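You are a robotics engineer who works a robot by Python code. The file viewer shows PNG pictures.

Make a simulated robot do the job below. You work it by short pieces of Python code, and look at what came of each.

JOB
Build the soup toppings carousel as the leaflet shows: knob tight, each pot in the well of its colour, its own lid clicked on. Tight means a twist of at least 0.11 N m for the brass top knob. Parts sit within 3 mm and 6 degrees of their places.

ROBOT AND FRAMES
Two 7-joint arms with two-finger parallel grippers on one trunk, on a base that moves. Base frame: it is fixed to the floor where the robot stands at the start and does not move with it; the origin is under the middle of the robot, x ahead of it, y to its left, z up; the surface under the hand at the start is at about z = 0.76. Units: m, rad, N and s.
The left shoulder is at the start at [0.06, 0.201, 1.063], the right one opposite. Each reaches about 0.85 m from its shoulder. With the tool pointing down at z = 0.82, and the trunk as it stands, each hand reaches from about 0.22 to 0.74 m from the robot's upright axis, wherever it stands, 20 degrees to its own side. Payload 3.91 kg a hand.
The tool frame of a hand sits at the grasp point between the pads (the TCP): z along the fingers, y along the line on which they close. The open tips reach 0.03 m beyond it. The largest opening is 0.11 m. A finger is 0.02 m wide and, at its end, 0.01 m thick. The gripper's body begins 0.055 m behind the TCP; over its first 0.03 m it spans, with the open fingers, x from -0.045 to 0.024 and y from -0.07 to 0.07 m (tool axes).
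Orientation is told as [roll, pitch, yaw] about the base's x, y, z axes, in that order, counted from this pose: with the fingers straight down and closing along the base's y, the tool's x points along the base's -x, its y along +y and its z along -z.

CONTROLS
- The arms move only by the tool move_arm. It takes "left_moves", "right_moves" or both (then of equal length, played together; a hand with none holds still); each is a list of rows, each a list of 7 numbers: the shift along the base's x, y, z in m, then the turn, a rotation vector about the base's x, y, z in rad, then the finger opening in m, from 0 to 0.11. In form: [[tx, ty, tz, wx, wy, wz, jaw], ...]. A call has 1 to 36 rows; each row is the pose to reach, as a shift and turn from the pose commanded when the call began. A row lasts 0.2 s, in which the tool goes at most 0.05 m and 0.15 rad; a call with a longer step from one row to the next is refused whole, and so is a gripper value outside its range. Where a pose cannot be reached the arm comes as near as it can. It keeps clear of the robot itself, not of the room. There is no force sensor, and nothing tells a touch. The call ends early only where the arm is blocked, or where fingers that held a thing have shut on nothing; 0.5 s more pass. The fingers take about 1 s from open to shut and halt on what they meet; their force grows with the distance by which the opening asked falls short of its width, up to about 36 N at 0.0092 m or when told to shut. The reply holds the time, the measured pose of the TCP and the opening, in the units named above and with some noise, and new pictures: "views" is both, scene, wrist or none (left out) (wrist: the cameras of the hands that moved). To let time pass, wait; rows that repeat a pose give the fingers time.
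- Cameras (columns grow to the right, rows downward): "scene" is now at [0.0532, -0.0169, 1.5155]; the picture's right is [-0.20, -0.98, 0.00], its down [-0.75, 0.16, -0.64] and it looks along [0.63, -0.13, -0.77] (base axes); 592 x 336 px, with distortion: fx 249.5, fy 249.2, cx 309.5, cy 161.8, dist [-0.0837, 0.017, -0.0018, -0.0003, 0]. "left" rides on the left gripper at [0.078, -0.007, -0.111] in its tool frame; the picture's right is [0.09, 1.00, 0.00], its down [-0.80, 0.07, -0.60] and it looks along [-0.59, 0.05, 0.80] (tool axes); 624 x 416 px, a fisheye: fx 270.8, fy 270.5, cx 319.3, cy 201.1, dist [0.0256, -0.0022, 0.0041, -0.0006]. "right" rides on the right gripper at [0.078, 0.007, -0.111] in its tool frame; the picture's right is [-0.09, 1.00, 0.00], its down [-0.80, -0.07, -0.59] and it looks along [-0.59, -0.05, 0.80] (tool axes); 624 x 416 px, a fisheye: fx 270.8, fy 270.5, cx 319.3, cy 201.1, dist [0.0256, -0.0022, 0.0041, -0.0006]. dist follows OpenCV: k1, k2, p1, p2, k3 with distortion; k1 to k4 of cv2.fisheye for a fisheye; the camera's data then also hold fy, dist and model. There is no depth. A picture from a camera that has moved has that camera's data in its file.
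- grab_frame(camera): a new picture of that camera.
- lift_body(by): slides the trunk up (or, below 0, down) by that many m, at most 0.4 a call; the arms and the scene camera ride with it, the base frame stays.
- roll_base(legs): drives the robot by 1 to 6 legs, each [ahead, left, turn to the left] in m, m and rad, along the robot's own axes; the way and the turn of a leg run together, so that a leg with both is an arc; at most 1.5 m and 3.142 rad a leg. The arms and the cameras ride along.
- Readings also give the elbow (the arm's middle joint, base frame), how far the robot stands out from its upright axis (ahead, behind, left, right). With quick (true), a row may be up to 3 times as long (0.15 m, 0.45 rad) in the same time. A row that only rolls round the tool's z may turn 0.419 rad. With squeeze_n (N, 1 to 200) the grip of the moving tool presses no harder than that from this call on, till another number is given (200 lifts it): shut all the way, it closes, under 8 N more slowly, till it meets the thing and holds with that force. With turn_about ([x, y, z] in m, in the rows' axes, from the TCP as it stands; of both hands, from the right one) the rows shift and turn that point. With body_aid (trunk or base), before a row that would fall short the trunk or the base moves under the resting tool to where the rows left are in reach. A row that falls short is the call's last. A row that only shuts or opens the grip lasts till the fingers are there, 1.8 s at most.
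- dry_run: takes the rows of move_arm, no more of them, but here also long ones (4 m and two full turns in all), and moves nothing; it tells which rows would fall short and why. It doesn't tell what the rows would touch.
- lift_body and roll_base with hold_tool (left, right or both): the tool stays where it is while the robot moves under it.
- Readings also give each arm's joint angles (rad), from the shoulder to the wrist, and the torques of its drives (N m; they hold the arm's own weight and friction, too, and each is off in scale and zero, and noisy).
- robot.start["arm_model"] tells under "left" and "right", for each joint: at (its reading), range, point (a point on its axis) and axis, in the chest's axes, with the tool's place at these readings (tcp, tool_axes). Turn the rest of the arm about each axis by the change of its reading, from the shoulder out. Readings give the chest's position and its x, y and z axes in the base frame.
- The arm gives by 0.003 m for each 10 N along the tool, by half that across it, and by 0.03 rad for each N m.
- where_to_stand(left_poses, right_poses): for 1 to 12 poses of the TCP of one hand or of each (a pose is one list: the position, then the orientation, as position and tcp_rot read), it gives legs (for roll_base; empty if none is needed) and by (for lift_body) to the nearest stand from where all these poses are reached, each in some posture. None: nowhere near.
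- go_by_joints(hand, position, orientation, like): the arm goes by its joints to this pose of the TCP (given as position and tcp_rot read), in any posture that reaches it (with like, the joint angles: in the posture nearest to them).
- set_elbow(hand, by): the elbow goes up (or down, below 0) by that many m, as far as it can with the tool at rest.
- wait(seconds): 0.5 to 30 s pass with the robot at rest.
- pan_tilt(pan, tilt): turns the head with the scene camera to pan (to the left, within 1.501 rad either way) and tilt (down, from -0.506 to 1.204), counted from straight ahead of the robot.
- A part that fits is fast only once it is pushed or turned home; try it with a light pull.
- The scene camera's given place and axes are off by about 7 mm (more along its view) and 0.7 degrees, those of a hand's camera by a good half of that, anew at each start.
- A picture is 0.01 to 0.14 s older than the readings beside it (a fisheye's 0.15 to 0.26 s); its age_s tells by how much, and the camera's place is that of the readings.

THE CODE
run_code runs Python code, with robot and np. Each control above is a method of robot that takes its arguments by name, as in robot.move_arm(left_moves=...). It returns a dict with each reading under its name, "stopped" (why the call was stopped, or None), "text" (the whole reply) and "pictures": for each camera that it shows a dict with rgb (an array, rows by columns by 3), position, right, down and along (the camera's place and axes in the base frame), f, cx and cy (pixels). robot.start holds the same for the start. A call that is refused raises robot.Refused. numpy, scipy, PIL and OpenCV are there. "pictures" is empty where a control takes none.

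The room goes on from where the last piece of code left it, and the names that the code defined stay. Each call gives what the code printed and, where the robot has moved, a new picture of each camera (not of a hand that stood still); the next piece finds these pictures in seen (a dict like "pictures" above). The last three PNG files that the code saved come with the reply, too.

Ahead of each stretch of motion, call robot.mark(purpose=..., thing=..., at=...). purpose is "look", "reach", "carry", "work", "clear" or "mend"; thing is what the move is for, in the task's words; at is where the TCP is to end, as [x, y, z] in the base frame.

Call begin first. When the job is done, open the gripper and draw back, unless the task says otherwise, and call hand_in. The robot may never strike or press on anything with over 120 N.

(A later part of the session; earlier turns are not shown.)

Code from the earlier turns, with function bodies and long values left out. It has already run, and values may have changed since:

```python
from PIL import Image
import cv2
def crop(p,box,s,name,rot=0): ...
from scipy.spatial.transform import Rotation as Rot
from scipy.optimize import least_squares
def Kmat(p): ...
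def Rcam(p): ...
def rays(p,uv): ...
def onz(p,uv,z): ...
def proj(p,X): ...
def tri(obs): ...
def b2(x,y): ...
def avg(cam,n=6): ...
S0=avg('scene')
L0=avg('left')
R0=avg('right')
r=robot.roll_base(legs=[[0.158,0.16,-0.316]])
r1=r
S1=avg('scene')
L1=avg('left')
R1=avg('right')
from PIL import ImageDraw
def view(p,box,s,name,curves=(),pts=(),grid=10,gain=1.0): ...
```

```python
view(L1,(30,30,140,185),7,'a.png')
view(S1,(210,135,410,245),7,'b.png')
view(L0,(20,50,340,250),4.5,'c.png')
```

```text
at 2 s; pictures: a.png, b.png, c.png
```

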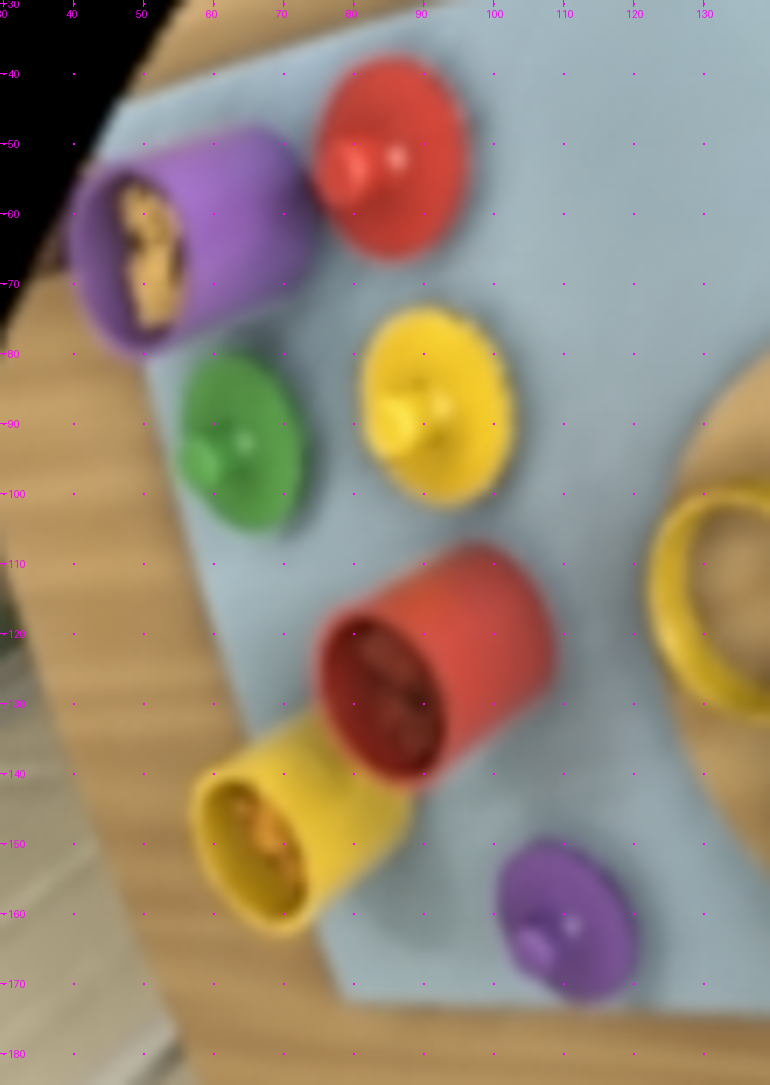

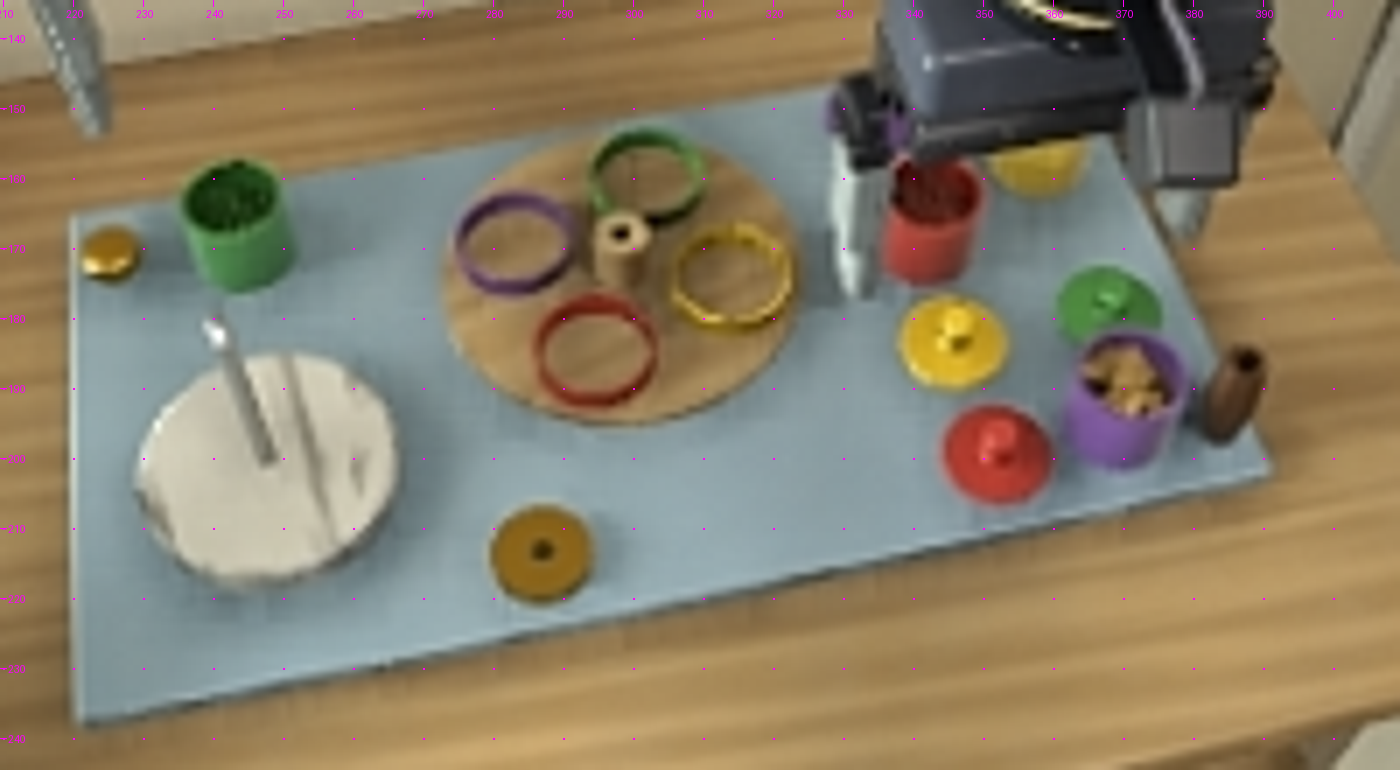

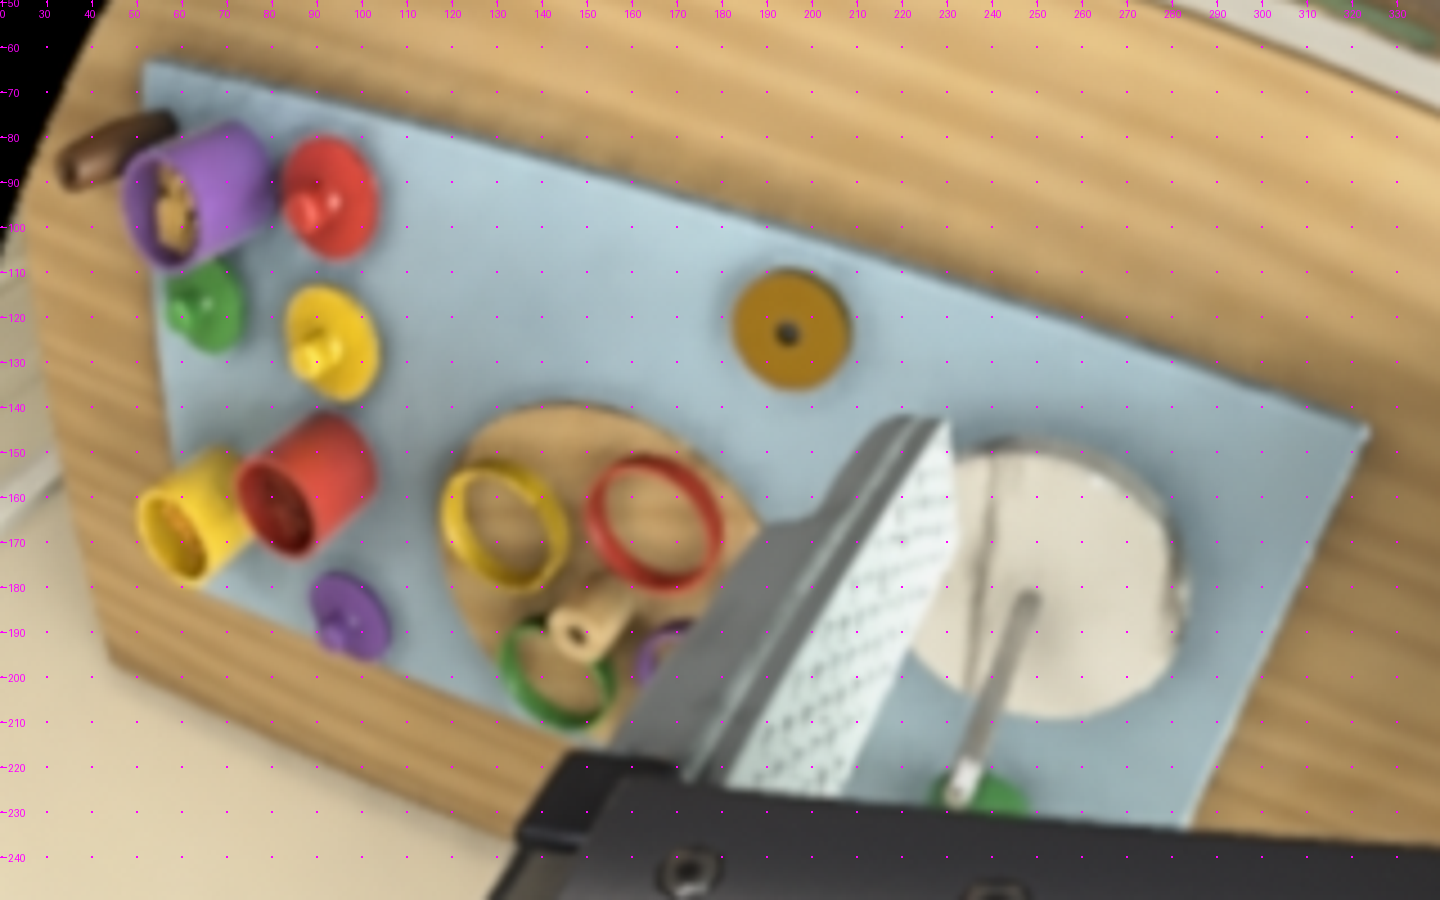

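```python
view(R0,(200,115,530,265),4.5,'a.png')
view(S0,(210,110,400,205),7,'b.png')
view(L1,(120,130,520,290),3.7,'c.png')
```

```text
at 2 s; pictures: a.png, b.png, c.png
```

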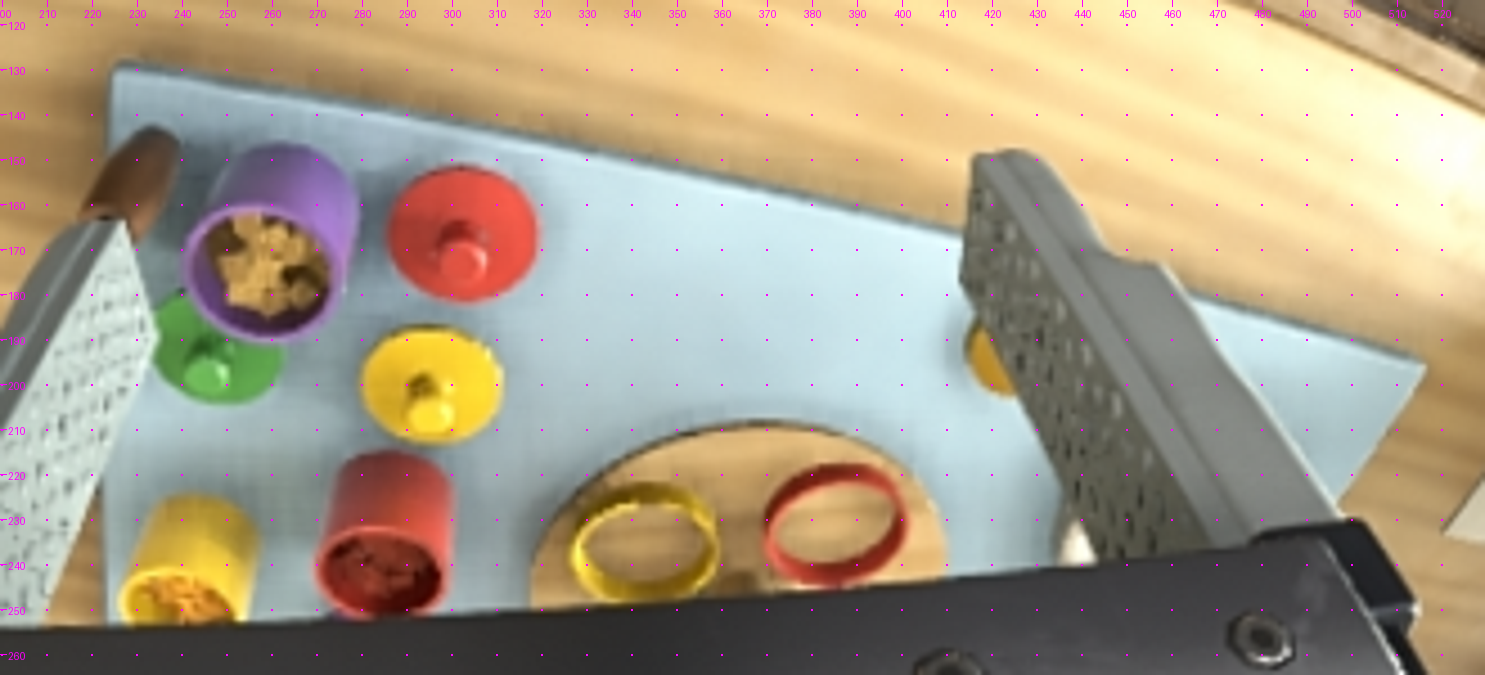

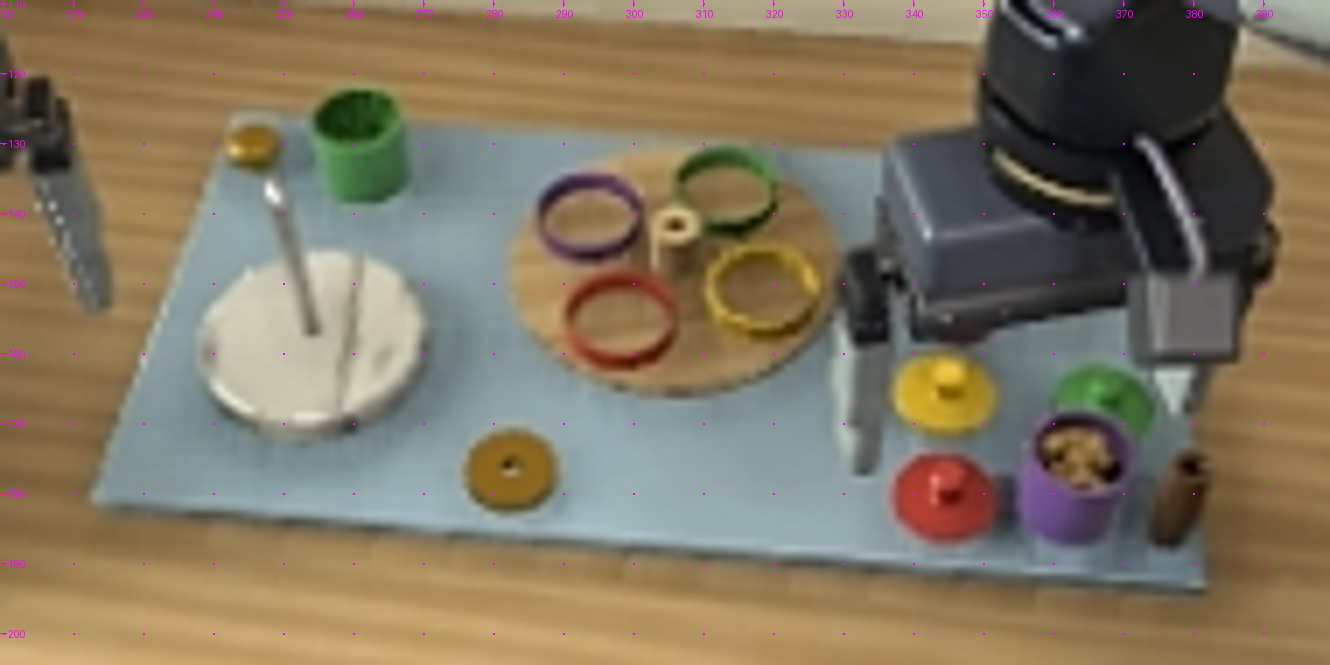

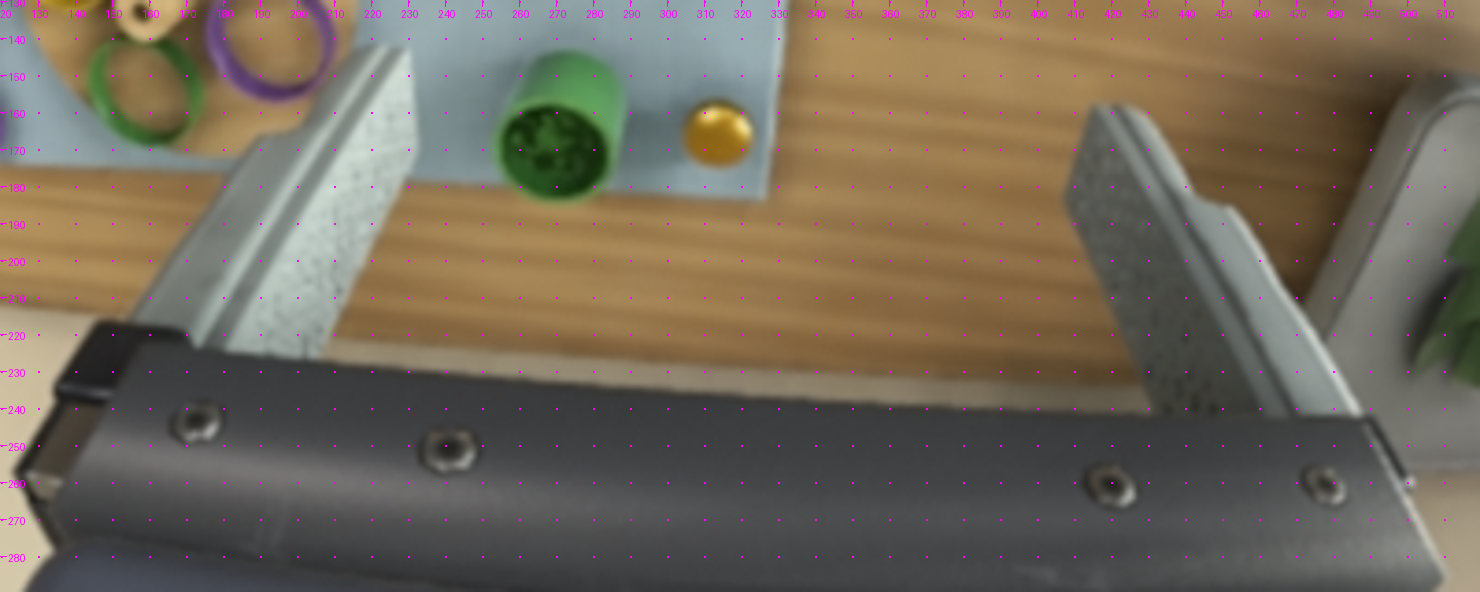

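```python
view(R1,(140,135,520,290),3.9,'c.png')
RT0=np.diag([-1.,1,-1])
def Rtool(rpy): return Rot.from_euler('xyz',rpy).as_matrix()@RT0
def rpy_of(R): return Rot.from_matrix(R@RT0).as_euler('xyz')
for rr,(l,q) in ((robot.start,(L0,R0)),(r1,(L1,R1))):
    for h,p in (('left',l),('right',q)):
        Rt=Rtool(rr[h+'_tcp_rot']); print(h,Rt.T@(p['position']-np.array(rr[h+'_position'])),(Rt.T@Rcam(p)).T.ravel())
print(seen['left']['position'],L1['position'],seen['left']['along'],L1['along'],r1['pictures']['scene']['position'],S1['position'])
```

```text
left [ 0.0788 -0.0092 -0.1118] [ 0.0868  0.9962 -0.0009 -0.8012  0.0693 -0.5943 -0.592   0.0523  0.8042]
right [ 0.0784  0.0066 -0.1118] [-0.0885  0.9961  0.0032 -0.8011 -0.0692 -0.5945 -0.592  -0.0552  0.8041]
left [ 0.0788 -0.0079 -0.1107] [ 0.0901  0.9959  0.001  -0.8005  0.073  -0.5949 -0.5926  0.0528  0.8038]
right [ 0.0788  0.0052 -0.1108] [-0.0888  0.996  -0.0025 -0.8    -0.0728 -0.5956 -0.5934 -0.0509  0.8033]
[0.6405 0.1488 1.1854] [0.6405 0.1488 1.1854] [ 0.5768 -0.1359 -0.8055] [ 0.5768 -0.1359 -0.8055] [0.2276 0.096  1.5154] [0.2276 0.096  1.5154]
at 2 s; pictures: c.png
```

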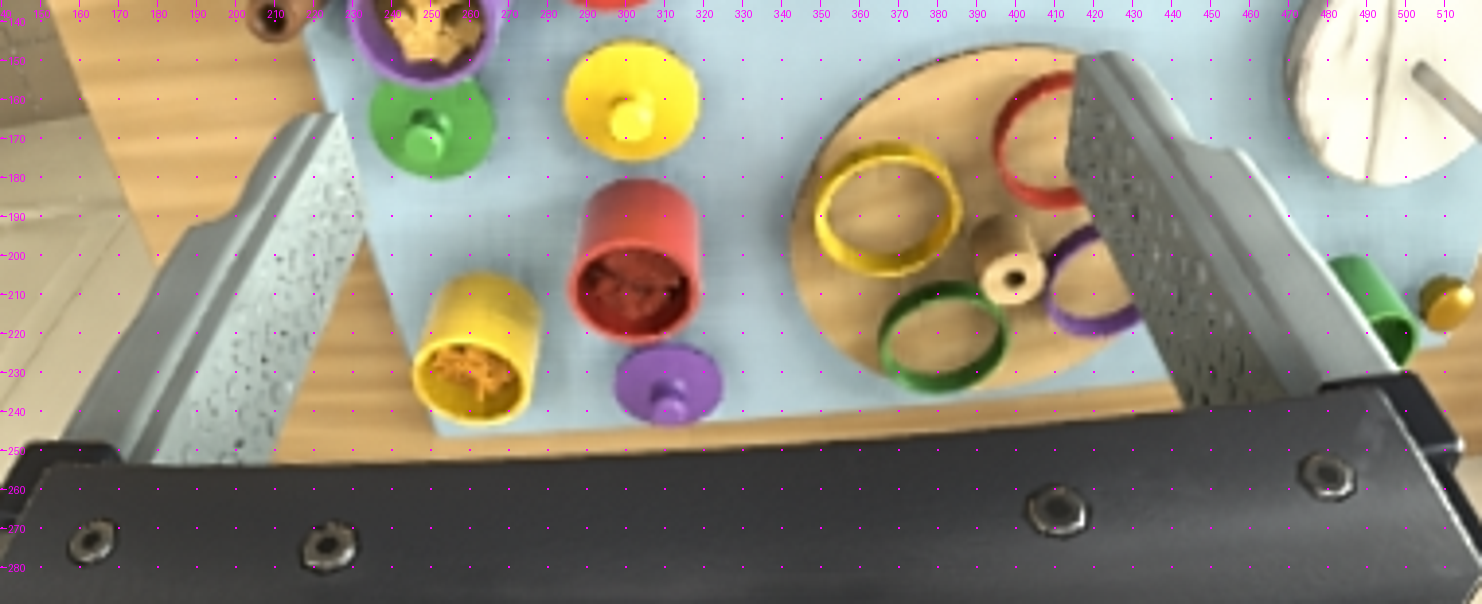

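```python
def orth(M):
    u,s,vt=np.linalg.svd(M); return u@vt
MNT={h:(np.array([0.0785,-s*0.007,-0.1113]),orth(np.array([[s*0.0886,0.996,0],[-0.8007,s*0.0711,-0.5948],[-0.5925,s*0.0528,0.8039]]).T)) for h,s in (('left',1),('right',-1))}
V={'S0':S0,'L0':L0,'R0':R0,'S1':S1,'L1':L1,'R1':R1}
for k,p in V.items(): p['cam']={'S':'scene','L':'left','R':'right'}[k[0]]
COR={c:np.zeros(6) for c in ('scene','left','right')}
def withpose(p,pos,R):
    q=dict(p); q['position']=pos; q['right'],q['down'],q['along']=R.T; return q
def cor(p,c=None):
    c=COR[p['cam']] if c is None else c
    R=Rcam(p); return withpose(p,p['position']+R@c[:3],R@Rot.from_rotvec(c[3:]).as_matrix())
def intool(p): return withpose(p,*MNT[p['cam']])
def toolpose(p):
    t,M=MNT[p['cam']]; R=Rcam(p)@M.T; return p['position']-R@t,R
def px(box,s): return lambda x,y:(box[0]+x/s-.5,box[1]+y/s-.5)
ra=px((195,90),7);rb=px((335,80),6);lc=px((110,0),5.5);la=px((30,30),7);sb=px((210,135),7);l0=px((20,50),4.5);r0=px((200,115),4.5);s0=px((210,110),7)
OBS={
'washer':dict(R1=rb(656,184),L1=lc(458,178),S1=sb(542,552),L0=l0(787,334),S0=s0(511,467)),
'hub':dict(R1=rb(391,759),L1=lc(264,733),S1=sb(622,233),L0=l0(576,634),S0=s0(676,225)),
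'rodfoot':dict(R1=rb(1016,439),L1=lc(876,424),S1=sb(268,460),L0=l0(1028,601),S0=s0(313,330)),
'rodtop':dict(R1=rb(1248,662),L1=lc(778,541),S1=sb(212,322),L0=l0(957,796),S0=s0(271,180)),
'sleeve':dict(R1=ra(103,348),S1=sb(1247,360),S0=s0(1191,465)),
'mFL':dict(R1=rb(1285,88),L1=lc(1294,53),S1=sb(76,724),L0=l0(1372,430),S0=s0(90,499),R0=r0(1427,367)),
'mFR':dict(R1=ra(92,136),S1=sb(1276,471),L0=l0(143,62),S0=s0(1207,582),R0=r0(112,67)),
'mBL':dict(R1=rb(1054,862),L1=lc(1194,1013),S1=sb(69,215),S0=s0(233,113)),
'mBR':dict(R1=ra(402,1102),L1=la(343,1000)),
'ppot':dict(R1=ra(374,349),L1=la(126,262),S1=sb(1132,376),L0=l0(164,211),S0=s0(1083,450),R0=r0(263,271)),
'rpot':dict(R1=ra(753,839),L1=la(383,700),S1=sb(936,194),L0=l0(277,508),R0=r0(381,574)),
'ypot':dict(R1=ra(463,1000),L1=la(253,852),L0=l0(174,539)),
'gpot':dict(L1=lc(879,941),S1=sb(232,196),S0=s0(358,115)),
'ywell':dict(R1=rb(196,660),S1=sb(733,274),S0=s0(764,287)),
}
lg=px((120,130),3.7);rg=px((140,135),3.9)
GOBS={'left':[lg(409,47),lg(419,150),lg(1094,106),lg(1063,202),lg(196,421),lg(449,450),lg(1110,484),lg(1325,484)],
      'right':[rg(342,113),rg(370,222),rg(1078,55),rg(1064,166),rg(92,541),rg(329,546),rg(1058,511),rg(1328,476)]}
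def gpts(g):
    a,zt,w,xs,y1,z1,y2,z2=g
    return np.array([[a,-w,zt],[-a,-w,zt],[a,w,zt],[-a,w,zt],[xs,-y1,z1],[xs,-y2,z2],[xs,y2,z2],[xs,y1,z1]])
g0=np.array([.01,.03,.055,.024,.05,-.06,.027,-.06]);gs=np.array([.001,.003,.0003,.003,.02,.02,.02,.02])
names=list(OBS)
X0=np.array([tri([(V[v],uv) for v,uv in OBS[n].items()])[0] for n in names])
def move2d(p,b):
    Rz=Rot.from_rotvec([0,0,b[2]]).as_matrix(); return withpose(p,Rz@p['position']+[b[0],b[1],0],Rz@Rcam(p))
def res(x,verbose=False):
    C=dict(zip(('scene','left','right'),x[:18].reshape(3,6)));b=x[18:21];g=x[21:29];X=x[29:].reshape(-1,3)
    out=[C['scene']/[.005,.005,.008,.008,.008,.008],C['left']/[.003,.003,.004,.005,.005,.005],C['right']/[.003,.003,.004,.005,.005,.005],b/.003,(g-g0)/gs]
    W={k:cor(move2d(p,b) if k[1]=='0' else p,C[p['cam']]) for k,p in V.items()}
    for n,Xn in zip(names,X):
        e={v:proj(W[v],Xn)-uv for v,uv in OBS[n].items()}
        out+= [q/.4 for q in e.values()]
        if verbose: print(n,Xn,{k:np.round(q,1).tolist() for k,q in e.items()})
    zm=[X[names.index(n)][2] for n in ('mFL','mFR','mBL','mBR')]; out.append((zm-np.mean(zm))/.0005)
    out.append((X[2]-X[3])[:2]/.0005)
    for h,p in (('left',L1),('right',R1)):
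        e=proj(cor(intool(p),C[h]),gpts(g))-np.array(GOBS[h]); out.append(e.ravel()/.6)
        if verbose: print(h,np.round(e,1).tolist())
    return np.concatenate(out)
sol=least_squares(res,np.r_[np.zeros(21),g0,X0.ravel()],loss='soft_l1',x_scale=.001)
res(sol.x,True);print(sol.x[:18].reshape(3,6),sol.x[18:21],sol.x[21:29])
sd=np.sqrt(np.diag(np.linalg.inv(sol.jac.T@sol.jac)));print(sd[:35])
```

```text
washer [ 0.5917 -0.0334  0.7782] {'R1': [-0.0, 0.1], 'L1': [-0.2, -0.0], 'S1': [-0.1, -0.1], 'L0': [0.5, -0.1], 'S0': [0.3, -0.0]}
hub [ 0.7184 -0.1472  0.8058] {'R1': [-0.1, 0.1], 'L1': [-0.3, -0.1], 'S1': [-0.3, 0.1], 'L0': [0.5, 0.1], 'S0': [0.1, -0.1]}
rodfoot [0.6947 0.0601 0.7933] {'R1': [-0.1, 0.2], 'L1': [-0.1, 0.2], 'S1': [-0.3, -0.3], 'L0': [0.6, -0.2], 'S0': [0.1, -0.0]}
rodtop [0.6951 0.0601 0.907 ] {'R1': [0.2, 0.5], 'L1': [-0.1, -0.4], 'S1': [0.3, -0.1], 'L0': [0.3, -0.1], 'S0': [0.5, 0.1]}
sleeve [ 0.4824 -0.3541  0.8342] {'R1': [0.0, -0.1], 'S1': [-0.1, 0.1], 'S0': [0.3, -0.2]}
mFL [0.6252 0.1874 0.768 ] {'R1': [0.1, -0.4], 'L1': [-0.1, 0.0], 'S1': [-0.4, 0.1], 'L0': [-0.3, 0.8], 'S0': [0.1, -0.1], 'R0': [0.0, -0.2]}
mFR [ 0.4509 -0.3661  0.7682] {'R1': [0.1, -0.0], 'S1': [-0.3, -0.3], 'L0': [0.4, -0.1], 'S0': [0.3, 0.4], 'R0': [-0.2, 0.0]}
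mBL [0.91   0.0973 0.768 ] {'R1': [0.1, -0.1], 'L1': [-0.1, 0.1], 'S1': [-0.3, 0.3], 'S0': [0.5, -0.3]}
mBR [ 0.7346 -0.4557  0.7679] {'R1': [0.2, -0.2], 'L1': [-0.5, 0.3]}
ppot [ 0.5112 -0.3118  0.8184] {'R1': [0.0, -0.0], 'L1': [0.1, -1.0], 'S1': [-0.1, -0.3], 'L0': [-0.0, 0.2], 'S0': [0.3, 0.2], 'R0': [-0.1, 0.1]}
rpot [ 0.6526 -0.2958  0.817 ] {'R1': [0.0, 0.2], 'L1': [-0.4, -0.2], 'S1': [-0.5, -0.4], 'L0': [0.4, 0.1], 'R0': [-0.1, -0.4]}
ypot [ 0.6706 -0.3854  0.8164] {'R1': [-0.0, 0.2], 'L1': [-0.2, -0.0], 'L0': [0.7, -0.2]}
gpot [0.8329 0.0199 0.8174] {'L1': [-0.2, 0.2], 'S1': [-0.4, 0.5], 'S0': [-0.0, 0.2]}
ywell [ 0.6764 -0.1896  0.7891] {'R1': [0.1, 0.1], 'S1': [-0.1, 0.2], 'S0': [0.4, -0.0]}
left [[-0.1, 0.4], [-0.3, 0.7], [-0.4, -0.6], [-0.1, -0.2], [-0.1, 0.1], [0.2, -0.1], [0.3, 0.1], [-0.0, -0.1]]
right [[-0.7, -0.2], [0.2, -1.3], [-0.4, 0.2], [0.2, 0.3], [0.0, 0.2], [0.2, 0.3], [0.0, -0.3], [-0.1, -0.2]]
[[-0.0002  0.0002 -0.003  -0.0148  0.0069  0.0082]
 [-0.0021  0.0013  0.0005 -0.0082  0.001   0.0001]
 [-0.0007 -0.0012  0.004   0.002  -0.0018 -0.0023]] [0.0003 0.0005 0.0008] [ 0.0096  0.0287  0.055   0.021   0.0467 -0.0625  0.0256 -0.0625]
[0.0036 0.0035 0.0025 0.0041 0.0039 0.0024 0.0004 0.0013 0.0018 0.0034 0.0021 0.0014 0.0003 0.0013 0.0018 0.003  0.002  0.0015 0.0007 0.0009 0.0014
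 0.0002 0.0022 0.0003 0.0016 0.0013 0.0025 0.0007 0.0025 0.0011 0.0007 0.0027 0.0014 0.0009 0.0028]
at 2 s; pictures: none, as the robot has not moved
```

```python
from scipy.ndimage import map_coordinates, gaussian_filter
COR=dict(zip(('scene','left','right'),sol.x[:18].reshape(3,6).copy()));B0=sol.x[18:21].copy();G=sol.x[21:29].copy()
PT=dict(zip(names,sol.x[29:].reshape(-1,3).copy()))
def W_(k): return cor(move2d(V[k],B0) if k in('S0','L0','R0') else V[k])
def circ(c,r,a=None):
    a=np.linspace(0,2*np.pi,73) if a is None else np.asarray(a)
    return np.array(c)+r*np.c_[np.cos(a),np.sin(a),0*a]
def edges(p,c,r,side='all',w=2.0,n=48,thr=6,mask=None,half=80):
    # edge points near the projected circle; side near/far is as seen from the camera
    a0=np.arctan2(*(p['position']-np.array(c))[[1,0]])
    h=np.radians(half)
    a={'all':np.linspace(0,2*np.pi,n,endpoint=False),'near':a0+np.linspace(-h,h,n//2),'far':a0+np.pi+np.linspace(-h,h,n//2)}[side] if isinstance(side,str) else a0+np.radians(np.asarray(side))
    uv=proj(p,circ(c,r,a)); t=proj(p,circ(c,r,a+.01))-uv; t/=np.linalg.norm(t,axis=1)[:,None]; nn=np.c_[t[:,1],-t[:,0]]
    s=np.arange(-w-.5,w+.51,.1); im=np.asarray(p['rgb'],float)
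    x0,y0=np.maximum(uv.min(0).astype(int)-15,0);x1,y1=uv.max(0).astype(int)+15
    im=im[y0:max(y1,y0+2),x0:max(x1,x0+2)]
    Q=uv[:,None]+s[None,:,None]*nn[:,None]
    pr=np.stack([map_coordinates(im[...,k],[Q[...,1]-y0,Q[...,0]-x0],order=3,mode='nearest') for k in range(3)],-1)
    g=np.linalg.norm(pr[:,10:]-pr[:,:-10],axis=2); ss=s[5:-5]
    i=g.argmax(1); ok=(i>0)&(i<len(ss)-1)&(g.max(1)>thr)
    E=uv+ss[i][:,None]*nn
    ok&=(E[:,0]>2)&(E[:,1]>2)&(E[:,0]<p['rgb'].shape[1]-3)
    if mask is not None: ok&=mask(E)
    return E[ok]
def cres(p,E,c,r):
    f=lambda e:np.linalg.norm(onz(p,e,c[2]).reshape(-1,3)[:,:2]-np.array(c[:2]),axis=1)-r
    f0=f(E); g=np.hypot(f(E+[.2,0])-f0,f(E+[0,.2])-f0)/.2
    return f0/g
def fitc(ps,c,r,free='xyzr',side='all',w=2.,it=3,mask=None,n=48,**kw):
    x=np.r_[c,r].astype(float); idx=['xyzr'.index(k) for k in free]
    for j in range(it):
        Es=[edges(p,x[:3],x[3],side,w if j==0 else min(w,1.5),mask=mask,n=n,**kw) for p in ps]
        def f(y):
            z=x.copy(); z[idx]=y
            return np.concatenate([cres(p,E,z[:3],z[3]) for p,E in zip(ps,Es) if len(E)])
        s=least_squares(f,x[idx],loss='cauchy',f_scale=.3,x_scale=.001); x[idx]=s.x
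    fitc.E=Es; fitc.q=(len(s.fun),round(float(np.median(abs(s.fun))),2))
    return x
W=[W_(k) for k in('R1','L1','L0')]
print('washer top',fitc(W,PT['washer'],.025,side='far',half=100),fitc.q)
print('washer top',fitc(W,PT['washer'],.025,free='xyr',side='far',half=100),fitc.q)
print('base top',fitc(W[:2],PT['rodfoot'],.061),fitc.q)
print('tray',fitc(W[:2],[*PT['hub'][:2],.776],.09,w=3),fitc.q)
print('hub',fitc(W[:2],PT['hub'],.014),fitc.q)
print('ppot',fitc(W,PT['ppot'],.026,free='r',side='far'),fitc.q)
print('leaflet top',tri([(W_('L1'),(512,112)),(W_('S1'),(148.5,183.6))]))
print('knob',tri([(W_('L1'),lc(1123,913)),(W_('S1'),sb(110,255)),(W_('R1'),rb(1056,798))]))
HD=-0.3203;O=np.array([.1844,.1275,0]);RH=Rot.from_rotvec([0,0,HD]).as_matrix()
def toR(X): return (np.array(X)-O)@RH
def frR(X): return RH@np.array(X,float)+O
for n in PT: print(n,toR(PT[n]))
print(toR(tri([(W_('L1'),(512,112)),(W_('S1'),(148.5,183.6))])[0]))
for n,uv in dict(rl=ra(707,214),yl=ra(749,497),gl=ra(391,532),pl=ra(816,1006)).items(): print(n,onz(W[0],uv,.776),toR(onz(W[0],uv,.776)))
c=PT['washer']
view(W[0],(420,85,470,135),14,'a.png',curves=[circ(c,.024),circ([*c[:2],.768],.024),circ(c,.005)])
view(W[1],(170,8,220,58),14,'b.png',curves=[circ(c,.024),circ([*c[:2],.768],.024),circ(c,.005)])
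```

```text
washer top [ 0.5921 -0.0332  0.7782  0.0236] (72, 0.15)
washer top [ 0.5921 -0.0332  0.7782  0.0236] (72, 0.2)
base top [0.6949 0.0609 0.7884 0.0619] (91, 0.22)
tray [ 0.7196 -0.1472  0.7737  0.0957] (83, 0.31)
hub [ 0.7192 -0.1472  0.8052  0.0144] (88, 0.1)
ppot [ 0.5112 -0.3118  0.8184  0.0247] (63, 0.21)
leaflet top (array([0.7134, 0.2698, 1.0229]), [array([-1.2, -0.9]), array([-0.4, -0.2])])
knob (array([0.859 , 0.0857, 0.7828]), [array([-0.1, -0.1]), array([-0.1,  0.1]), array([-0. ,  0.3])])
washer [ 0.4372 -0.0245  0.7782]
hub [ 0.5934 -0.0926  0.8058]
rodfoot [0.5056 0.0967 0.7933]
rodtop [0.506  0.0968 0.907 ]
sleeve [ 0.4345 -0.3633  0.8342]
mFL [0.3995 0.1957 0.768 ]
mFR [ 0.4084 -0.3846  0.7682]
mBL [0.6982 0.1998 0.768 ]
mBR [ 0.7059 -0.3803  0.7679]
ppot [ 0.4485 -0.3141  0.8184]
rpot [ 0.5776 -0.2543  0.817 ]
ypot [ 0.623  -0.3337  0.8164]
gpot [0.6494 0.1021 0.8174]
ywell [ 0.5668 -0.1461  0.7891]
[0.4572 0.3017 1.0229]
rl [ 0.5258 -0.2492  0.776 ] [ 0.4426 -0.2501  0.776 ]
yl [ 0.5909 -0.27    0.776 ] [ 0.511  -0.2493  0.776 ]
gl [ 0.5647 -0.3507  0.776 ] [ 0.5115 -0.3342  0.776 ]
pl [ 0.7398 -0.3209  0.776 ] [ 0.6683 -0.2507  0.776 ]
at 2 s; pictures: a.png, b.png
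```

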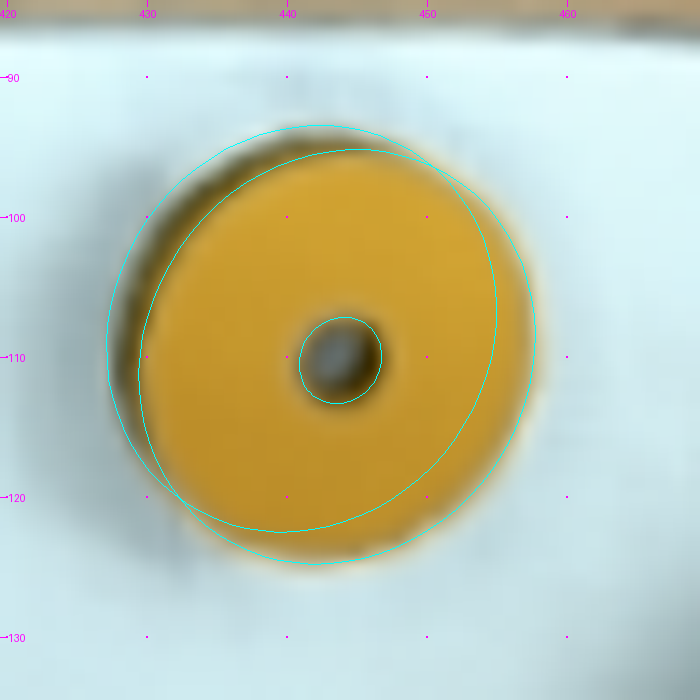

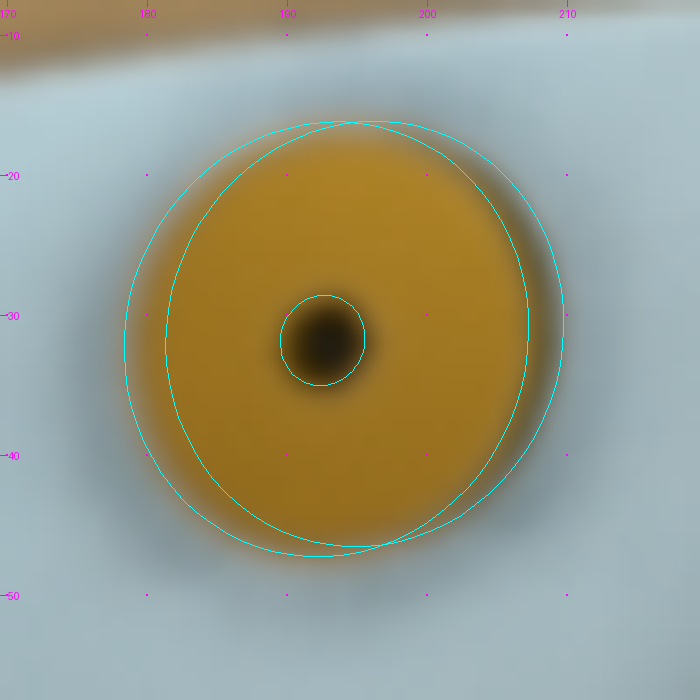

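```python
CMD={}
for h,p in (('left',L1),('right',R1)):
    t,R=toolpose(p); CMD[h]=dict(p=t,R=R,w=0.11,yaw=0.0); print(h,t,rpy_of(R))
LOG=[];LAST={'r':r1}
def Ryaw(y): return Rtool([0,0,HD+y])
def plan(h,wps,yaw=None,w=None,v=.2,om=.7,rad=.03,n=None,tilt=None,yspan=(0,1),wspan=(0,.7)):
    c=CMD[h]; pts=[c['p']]+[np.array(q,float) for q in wps]; path=[pts[0]]
    for i in range(1,len(pts)-1):
        a,b,d=pts[i-1:i+2]; la_,lb=np.linalg.norm(a-b),np.linalg.norm(d-b)
        A=b+(a-b)/la_*min(rad,la_*.5); D=b+(d-b)/lb*min(rad,lb*.5)
        path+=[(1-t)**2*A+2*t*(1-t)*b+t*t*D for t in np.linspace(0,1,12)]
    path=np.array(path+[pts[-1]]); s=np.r_[0,np.cumsum(np.linalg.norm(np.diff(path,axis=0),axis=1)+1e-9)]
    dy=0 if yaw is None else yaw-c['yaw']; w=c['w'] if w is None else w
    tilt=np.zeros(3) if tilt is None else np.array(tilt)
    m=max(s[-1]/(v*.2),np.hypot(dy,np.linalg.norm(tilt))/(om*.2)/(yspan[1]-yspan[0]))
    if n is None: n=int(np.ceil(m+(2 if m>2 else 1)))
    sp=np.minimum(1,np.minimum(np.arange(1,n+1),np.arange(n,0,-1))/3.); u=np.cumsum(sp)/sp.sum()
    rows=[]
    for t in u:
        q=np.array([np.interp(t*s[-1],s,path[:,k]) for k in range(3)])
        f=np.clip((t-yspan[0])/(yspan[1]-yspan[0]),0,1); g=np.clip((t-wspan[0])/(wspan[1]-wspan[0]),0,1)
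        rv=(Rot.from_rotvec(tilt*f)*Rot.from_rotvec([0,0,dy*f])).as_rotvec()
        rows.append([*(q-c['p']),*rv,c['w']+(w-c['w'])*g])
    return dict(rows=np.array(rows).tolist(),dy=dy)
def run(left=None,right=None,quiet=False,**kw):
    pl={h:q for h,q in (('left',left),('right',right)) if q}
    n=max(len(q['rows']) for q in pl.values())
    r=robot.move_arm(**{h+'_moves':q['rows']+[q['rows'][-1]]*(n-len(q['rows'])) for h,q in pl.items()},views='wrist',**kw)
    LAST['r']=r
    if r['stopped'] or 'short' in r['text']: print('!!',r['text'])
    for h,q in pl.items():
        e=np.array(q['rows'][-1]); c=CMD[h]
        c['p']=c['p']+e[:3]; c['R']=Rot.from_rotvec(e[3:6]).as_matrix()@c['R']; c['w']=e[6]; c['yaw']+=q['dy']
        p=dict(r['pictures'][h],cam=h); t,R=toolpose(p); c['mp'],c['mR']=t,R
        LOG.append(dict(h=h,t=r['t'],cp=c['p'].copy(),cR=c['R'].copy(),campos=p['position'],camR=Rcam(p),rp=np.array(r[h+'_position']),rr=np.array(r[h+'_tcp_rot']),q=np.array(r[h+'_joint angles']),tau=np.array(r[h+'_joint torques']),chest=np.array(r['chest position']),cax=np.array(r['chest axes']),w=r[h+'_width']))
        if not quiet: print(h,'t',r['t'],'cmd',c['p'],'err mm',np.round((t-c['p'])*1e3,1),'rot err',np.round(Rot.from_matrix(R@c['R'].T).as_rotvec(),4),'w',r[h+'_width'],'\n   q',r[h+'_joint angles'],'tau',r[h+'_joint torques'],'chest',r['chest position'])
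    if r['stopped']: raise RuntimeError(r['stopped'])
    return r
def grip(h,w,**kw): return run(**{h:dict(rows=[[0,0,0,0,0,0,w]],dy=0)},**kw)
def snap(cam,name,n=4):
    p=avg(cam,n); p['cam']=cam; V[name]=p; return cor(p)
WASH=np.array([.5921,-.0332,.7782])
pr=plan('right',[[*WASH[:2],.85]],w=.072)
pl=plan('left',[frR([.61,.30,1.03])],yaw=-.5,n=len(pr['rows']))
d=robot.dry_run(left_moves=pl['rows'],right_moves=pr['rows']);print(d['text'])
```

```text
left [0.7169 0.1308 1.0739] [-0.0001  0.0028 -0.3205]
right [ 0.4898 -0.1937  1.051 ] [ 0.0005  0.0028 -0.3202]
every row is in reach
at 2 s; pictures: scene
```

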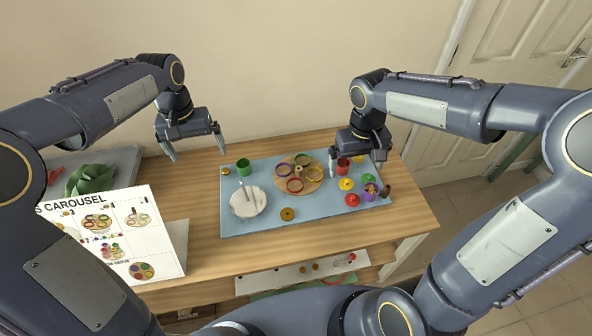

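```python
for h in CMD: CMD[h]['R']=Ryaw(0)
robot.mark(purpose="reach",thing="brass washer",at=[.5921,-.0332,.80])
run(left=pl,right=pr)
R2=snap('right','R2');L2=snap('left','L2')
c=WASH
view(R2,(230,40,600,260),4,'a.png',curves=[circ(c,.0236),circ([*c[:2],.768],.0236),circ(c,.005),circ([.6949,.0609,.7884],.0619),circ(PT['rodtop'],.004)])
view(L2,(100,0,400,200),4,'b.png',curves=[circ(c,.0236),circ([.6949,.0609,.7884],.0619),circ(PT['rodtop'],.004),circ(PT['gpot'],.0247),circ(PT['hub'],.0144)])
```

```text
left t 5.1 cmd [0.8578 0.2202 1.03  ] err mm [-0.3  1.8  1.3] rot err [ 0.0011 -0.0004  0.0003] w 0.11 
   q [0.07, 0.791, 0.021, 0.904, -0.368, 1.431, -0.506] tau [-5.94, -16.05, 1.75, -5.85, 0.08, 0.1, 0.03] chest [0.1843, 0.1294, 1.0628]
right t 5.1 cmd [ 0.5921 -0.0332  0.85  ] err mm [-1.   1.6  2.5] rot err [0.0045 0.0046 0.    ] w 0.0717 
   q [-0.386, 0.901, 0.035, 1.749, -0.543, 0.712, 0.864] tau [-4.96, -15.13, 1.52, -2.86, 0.05, -0.03, 0.0] chest [0.1843, 0.1294, 1.0628]
at 5 s; pictures: scene, right, left, a.png, b.png
```

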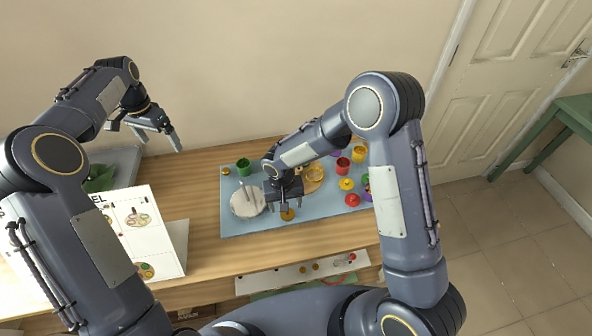

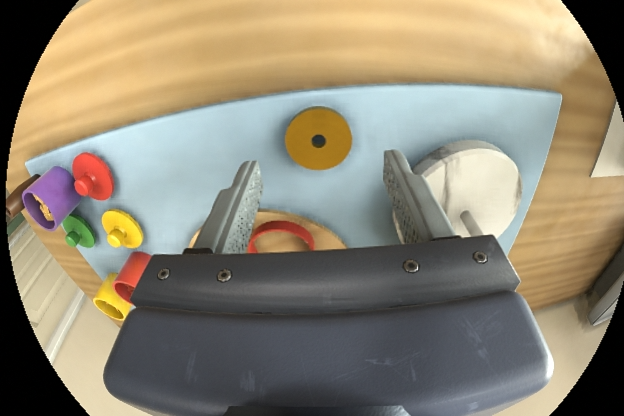

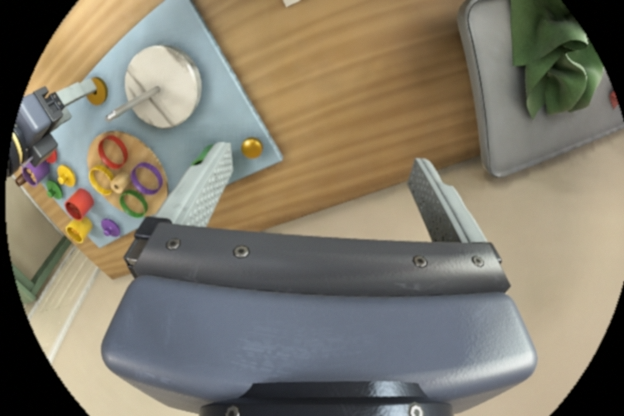

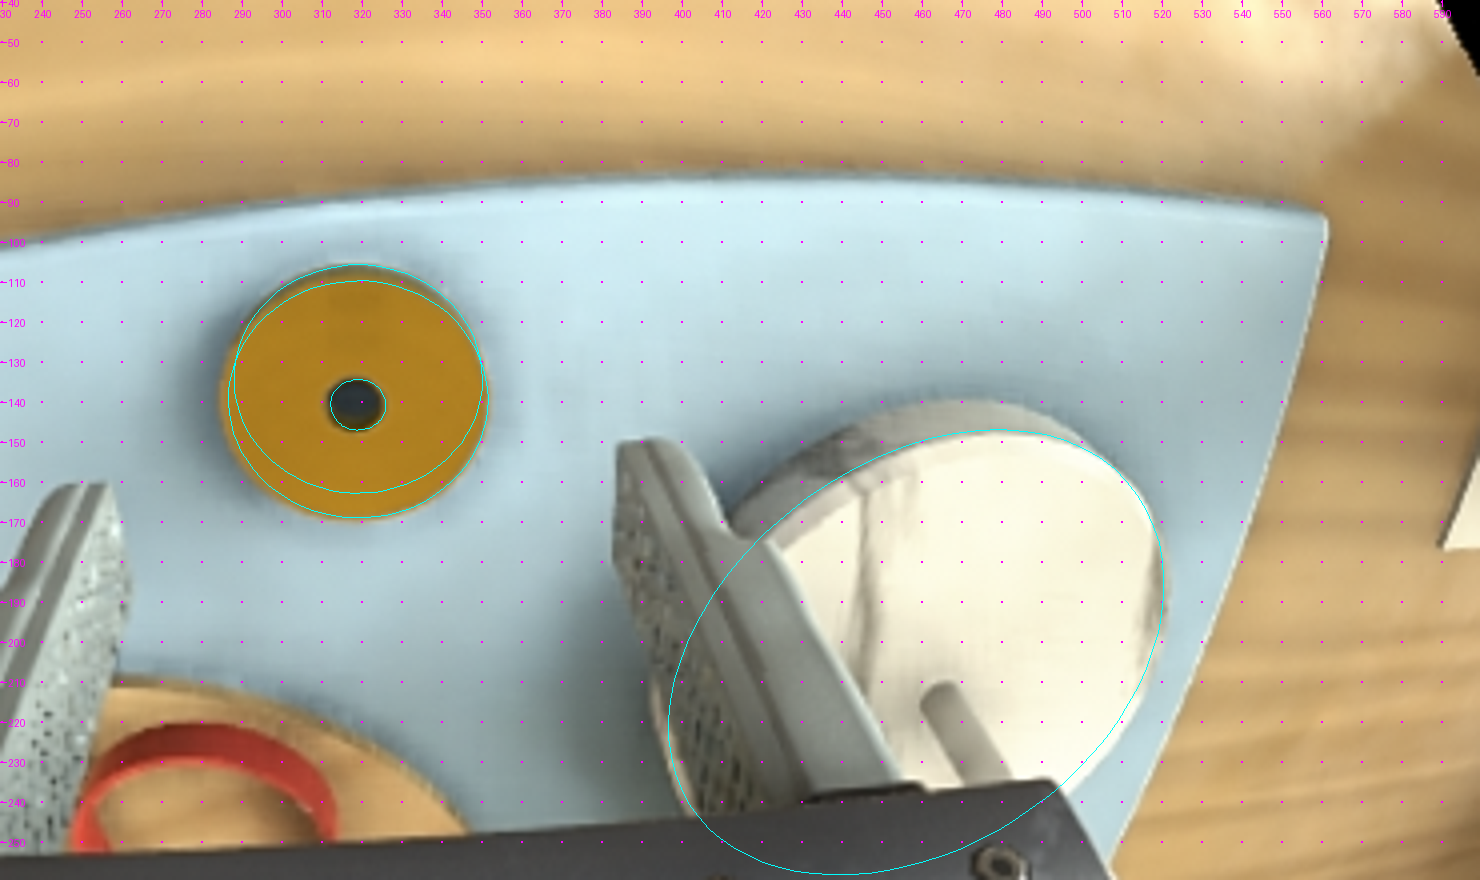

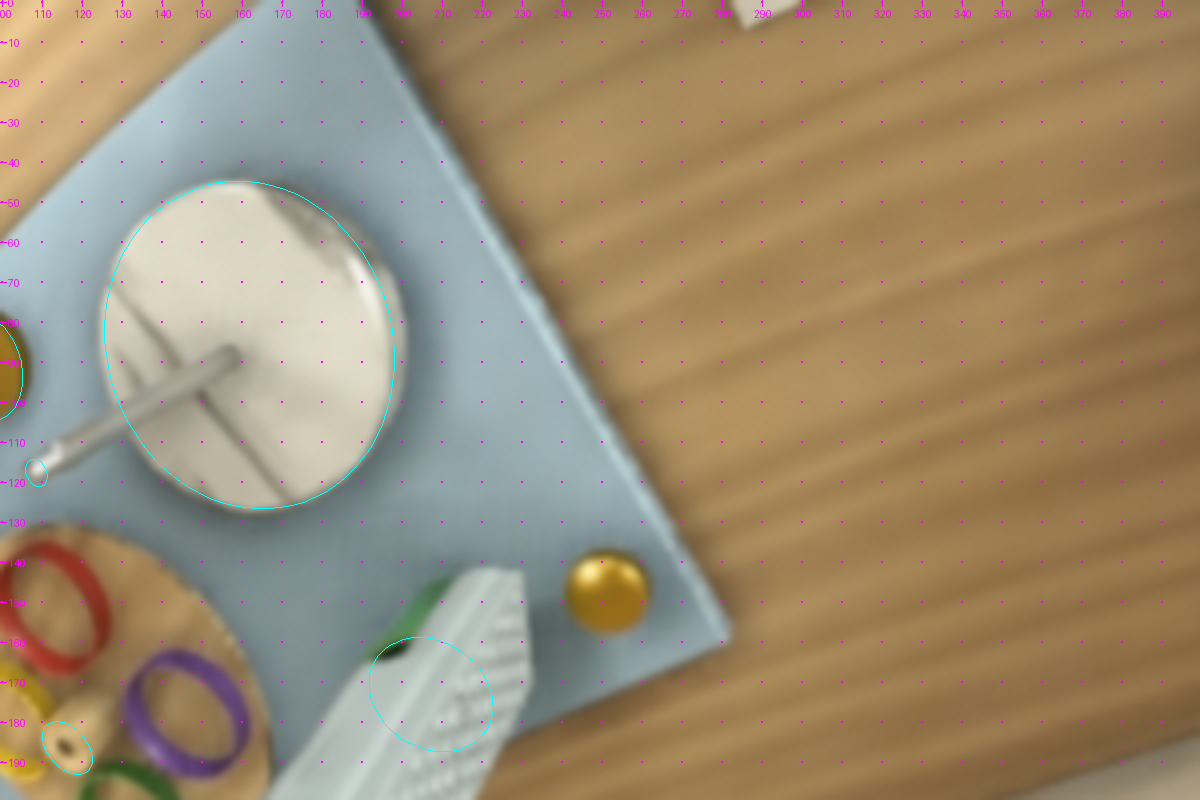

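```python
S2=snap('scene','S2')
for k in('S1','S2'): print(V[k]['position'],V[k]['right'],V[k]['along'])
print(LAST['r']['text'])
for e in LOG: print(e['h'],e['campos'],V[e['h'][0].upper()+'2']['position'],e['rp'],toolpose(V[e['h'][0].upper()+'2'])[0])
a=cv2.cvtColor(V['S1']['rgb'].astype(np.float32),cv2.COLOR_RGB2GRAY);b=cv2.cvtColor(V['S2']['rgb'].astype(np.float32),cv2.COLOR_RGB2GRAY)
print(cv2.phaseCorrelate(a[165:280,130:255].copy(),b[165:280,130:255].copy()))
view(R2,(275,95,365,180),11,'a.png')
view(R2,(0,140,160,330),6,'b.png')
view(L2,(10,60,180,260),6,'c.png')
```

```text
[0.2276 0.096  1.5154] [-0.5005 -0.8657  0.0004] [ 0.5547 -0.321  -0.7676]
[0.2285 0.0967 1.5154] [-0.5004 -0.8658  0.0012] [ 0.5542 -0.3213 -0.7679]
t: 5.1
left_position: [0.8571, 0.2225, 1.0324]
left_tcp_rot: [-0.001, 0.0, -0.819]
left_width: 0.11
left_joint angles: [0.07, 0.791, 0.021, 0.904, -0.368, 1.431, -0.506]
left_joint torques: [-5.94, -16.05, 1.75, -5.85, 0.08, 0.1, 0.03]
left_elbow: [0.5607, 0.3187, 1.2805]
right_position: [0.5912, -0.0322, 0.8524]
right_tcp_rot: [0.0, 0.005, -0.321]
right_width: 0.0717
right_joint angles: [-0.386, 0.901, 0.035, 1.749, -0.543, 0.712, 0.864]
right_joint torques: [-4.96, -15.13, 1.52, -2.86, 0.05, -0.03, 0.0]
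right_elbow: [0.416, -0.1363, 1.2962]
left joints allow a turn about the tool's z of: [2.618, -3.84]
right joints allow a turn about the tool's z of: [3.316, -4.363]
trunk travel left (down, up): [-0.507, 0.083]
robot x, y, heading: [0.1803, 0.1295, -0.316]
stands out: [0.66, 0.287, 0.369, 0.292]
chest position: [0.1843, 0.1294, 1.0628]
chest axes: [[0.9491, -0.3148, -0.0025], [0.3148, 0.9492, -0.0007], [0.0026, -0.0002, 1.0]]
head pan, tilt: [-0.204, 0.873]
left [0.7988 0.2745 1.1426] [0.7988 0.2745 1.1426] [0.8571 0.2225 1.0324] [0.8575 0.222  1.0313]
right [ 0.5193 -0.0007  0.9643] [ 0.5193 -0.0007  0.9643] [ 0.5912 -0.0322  0.8524] [ 0.5911 -0.0316  0.8525]
((0.5658134850814278, 0.03648104154571996), 0.8536522802988689)
at 5 s; pictures: a.png, b.png, c.png
```

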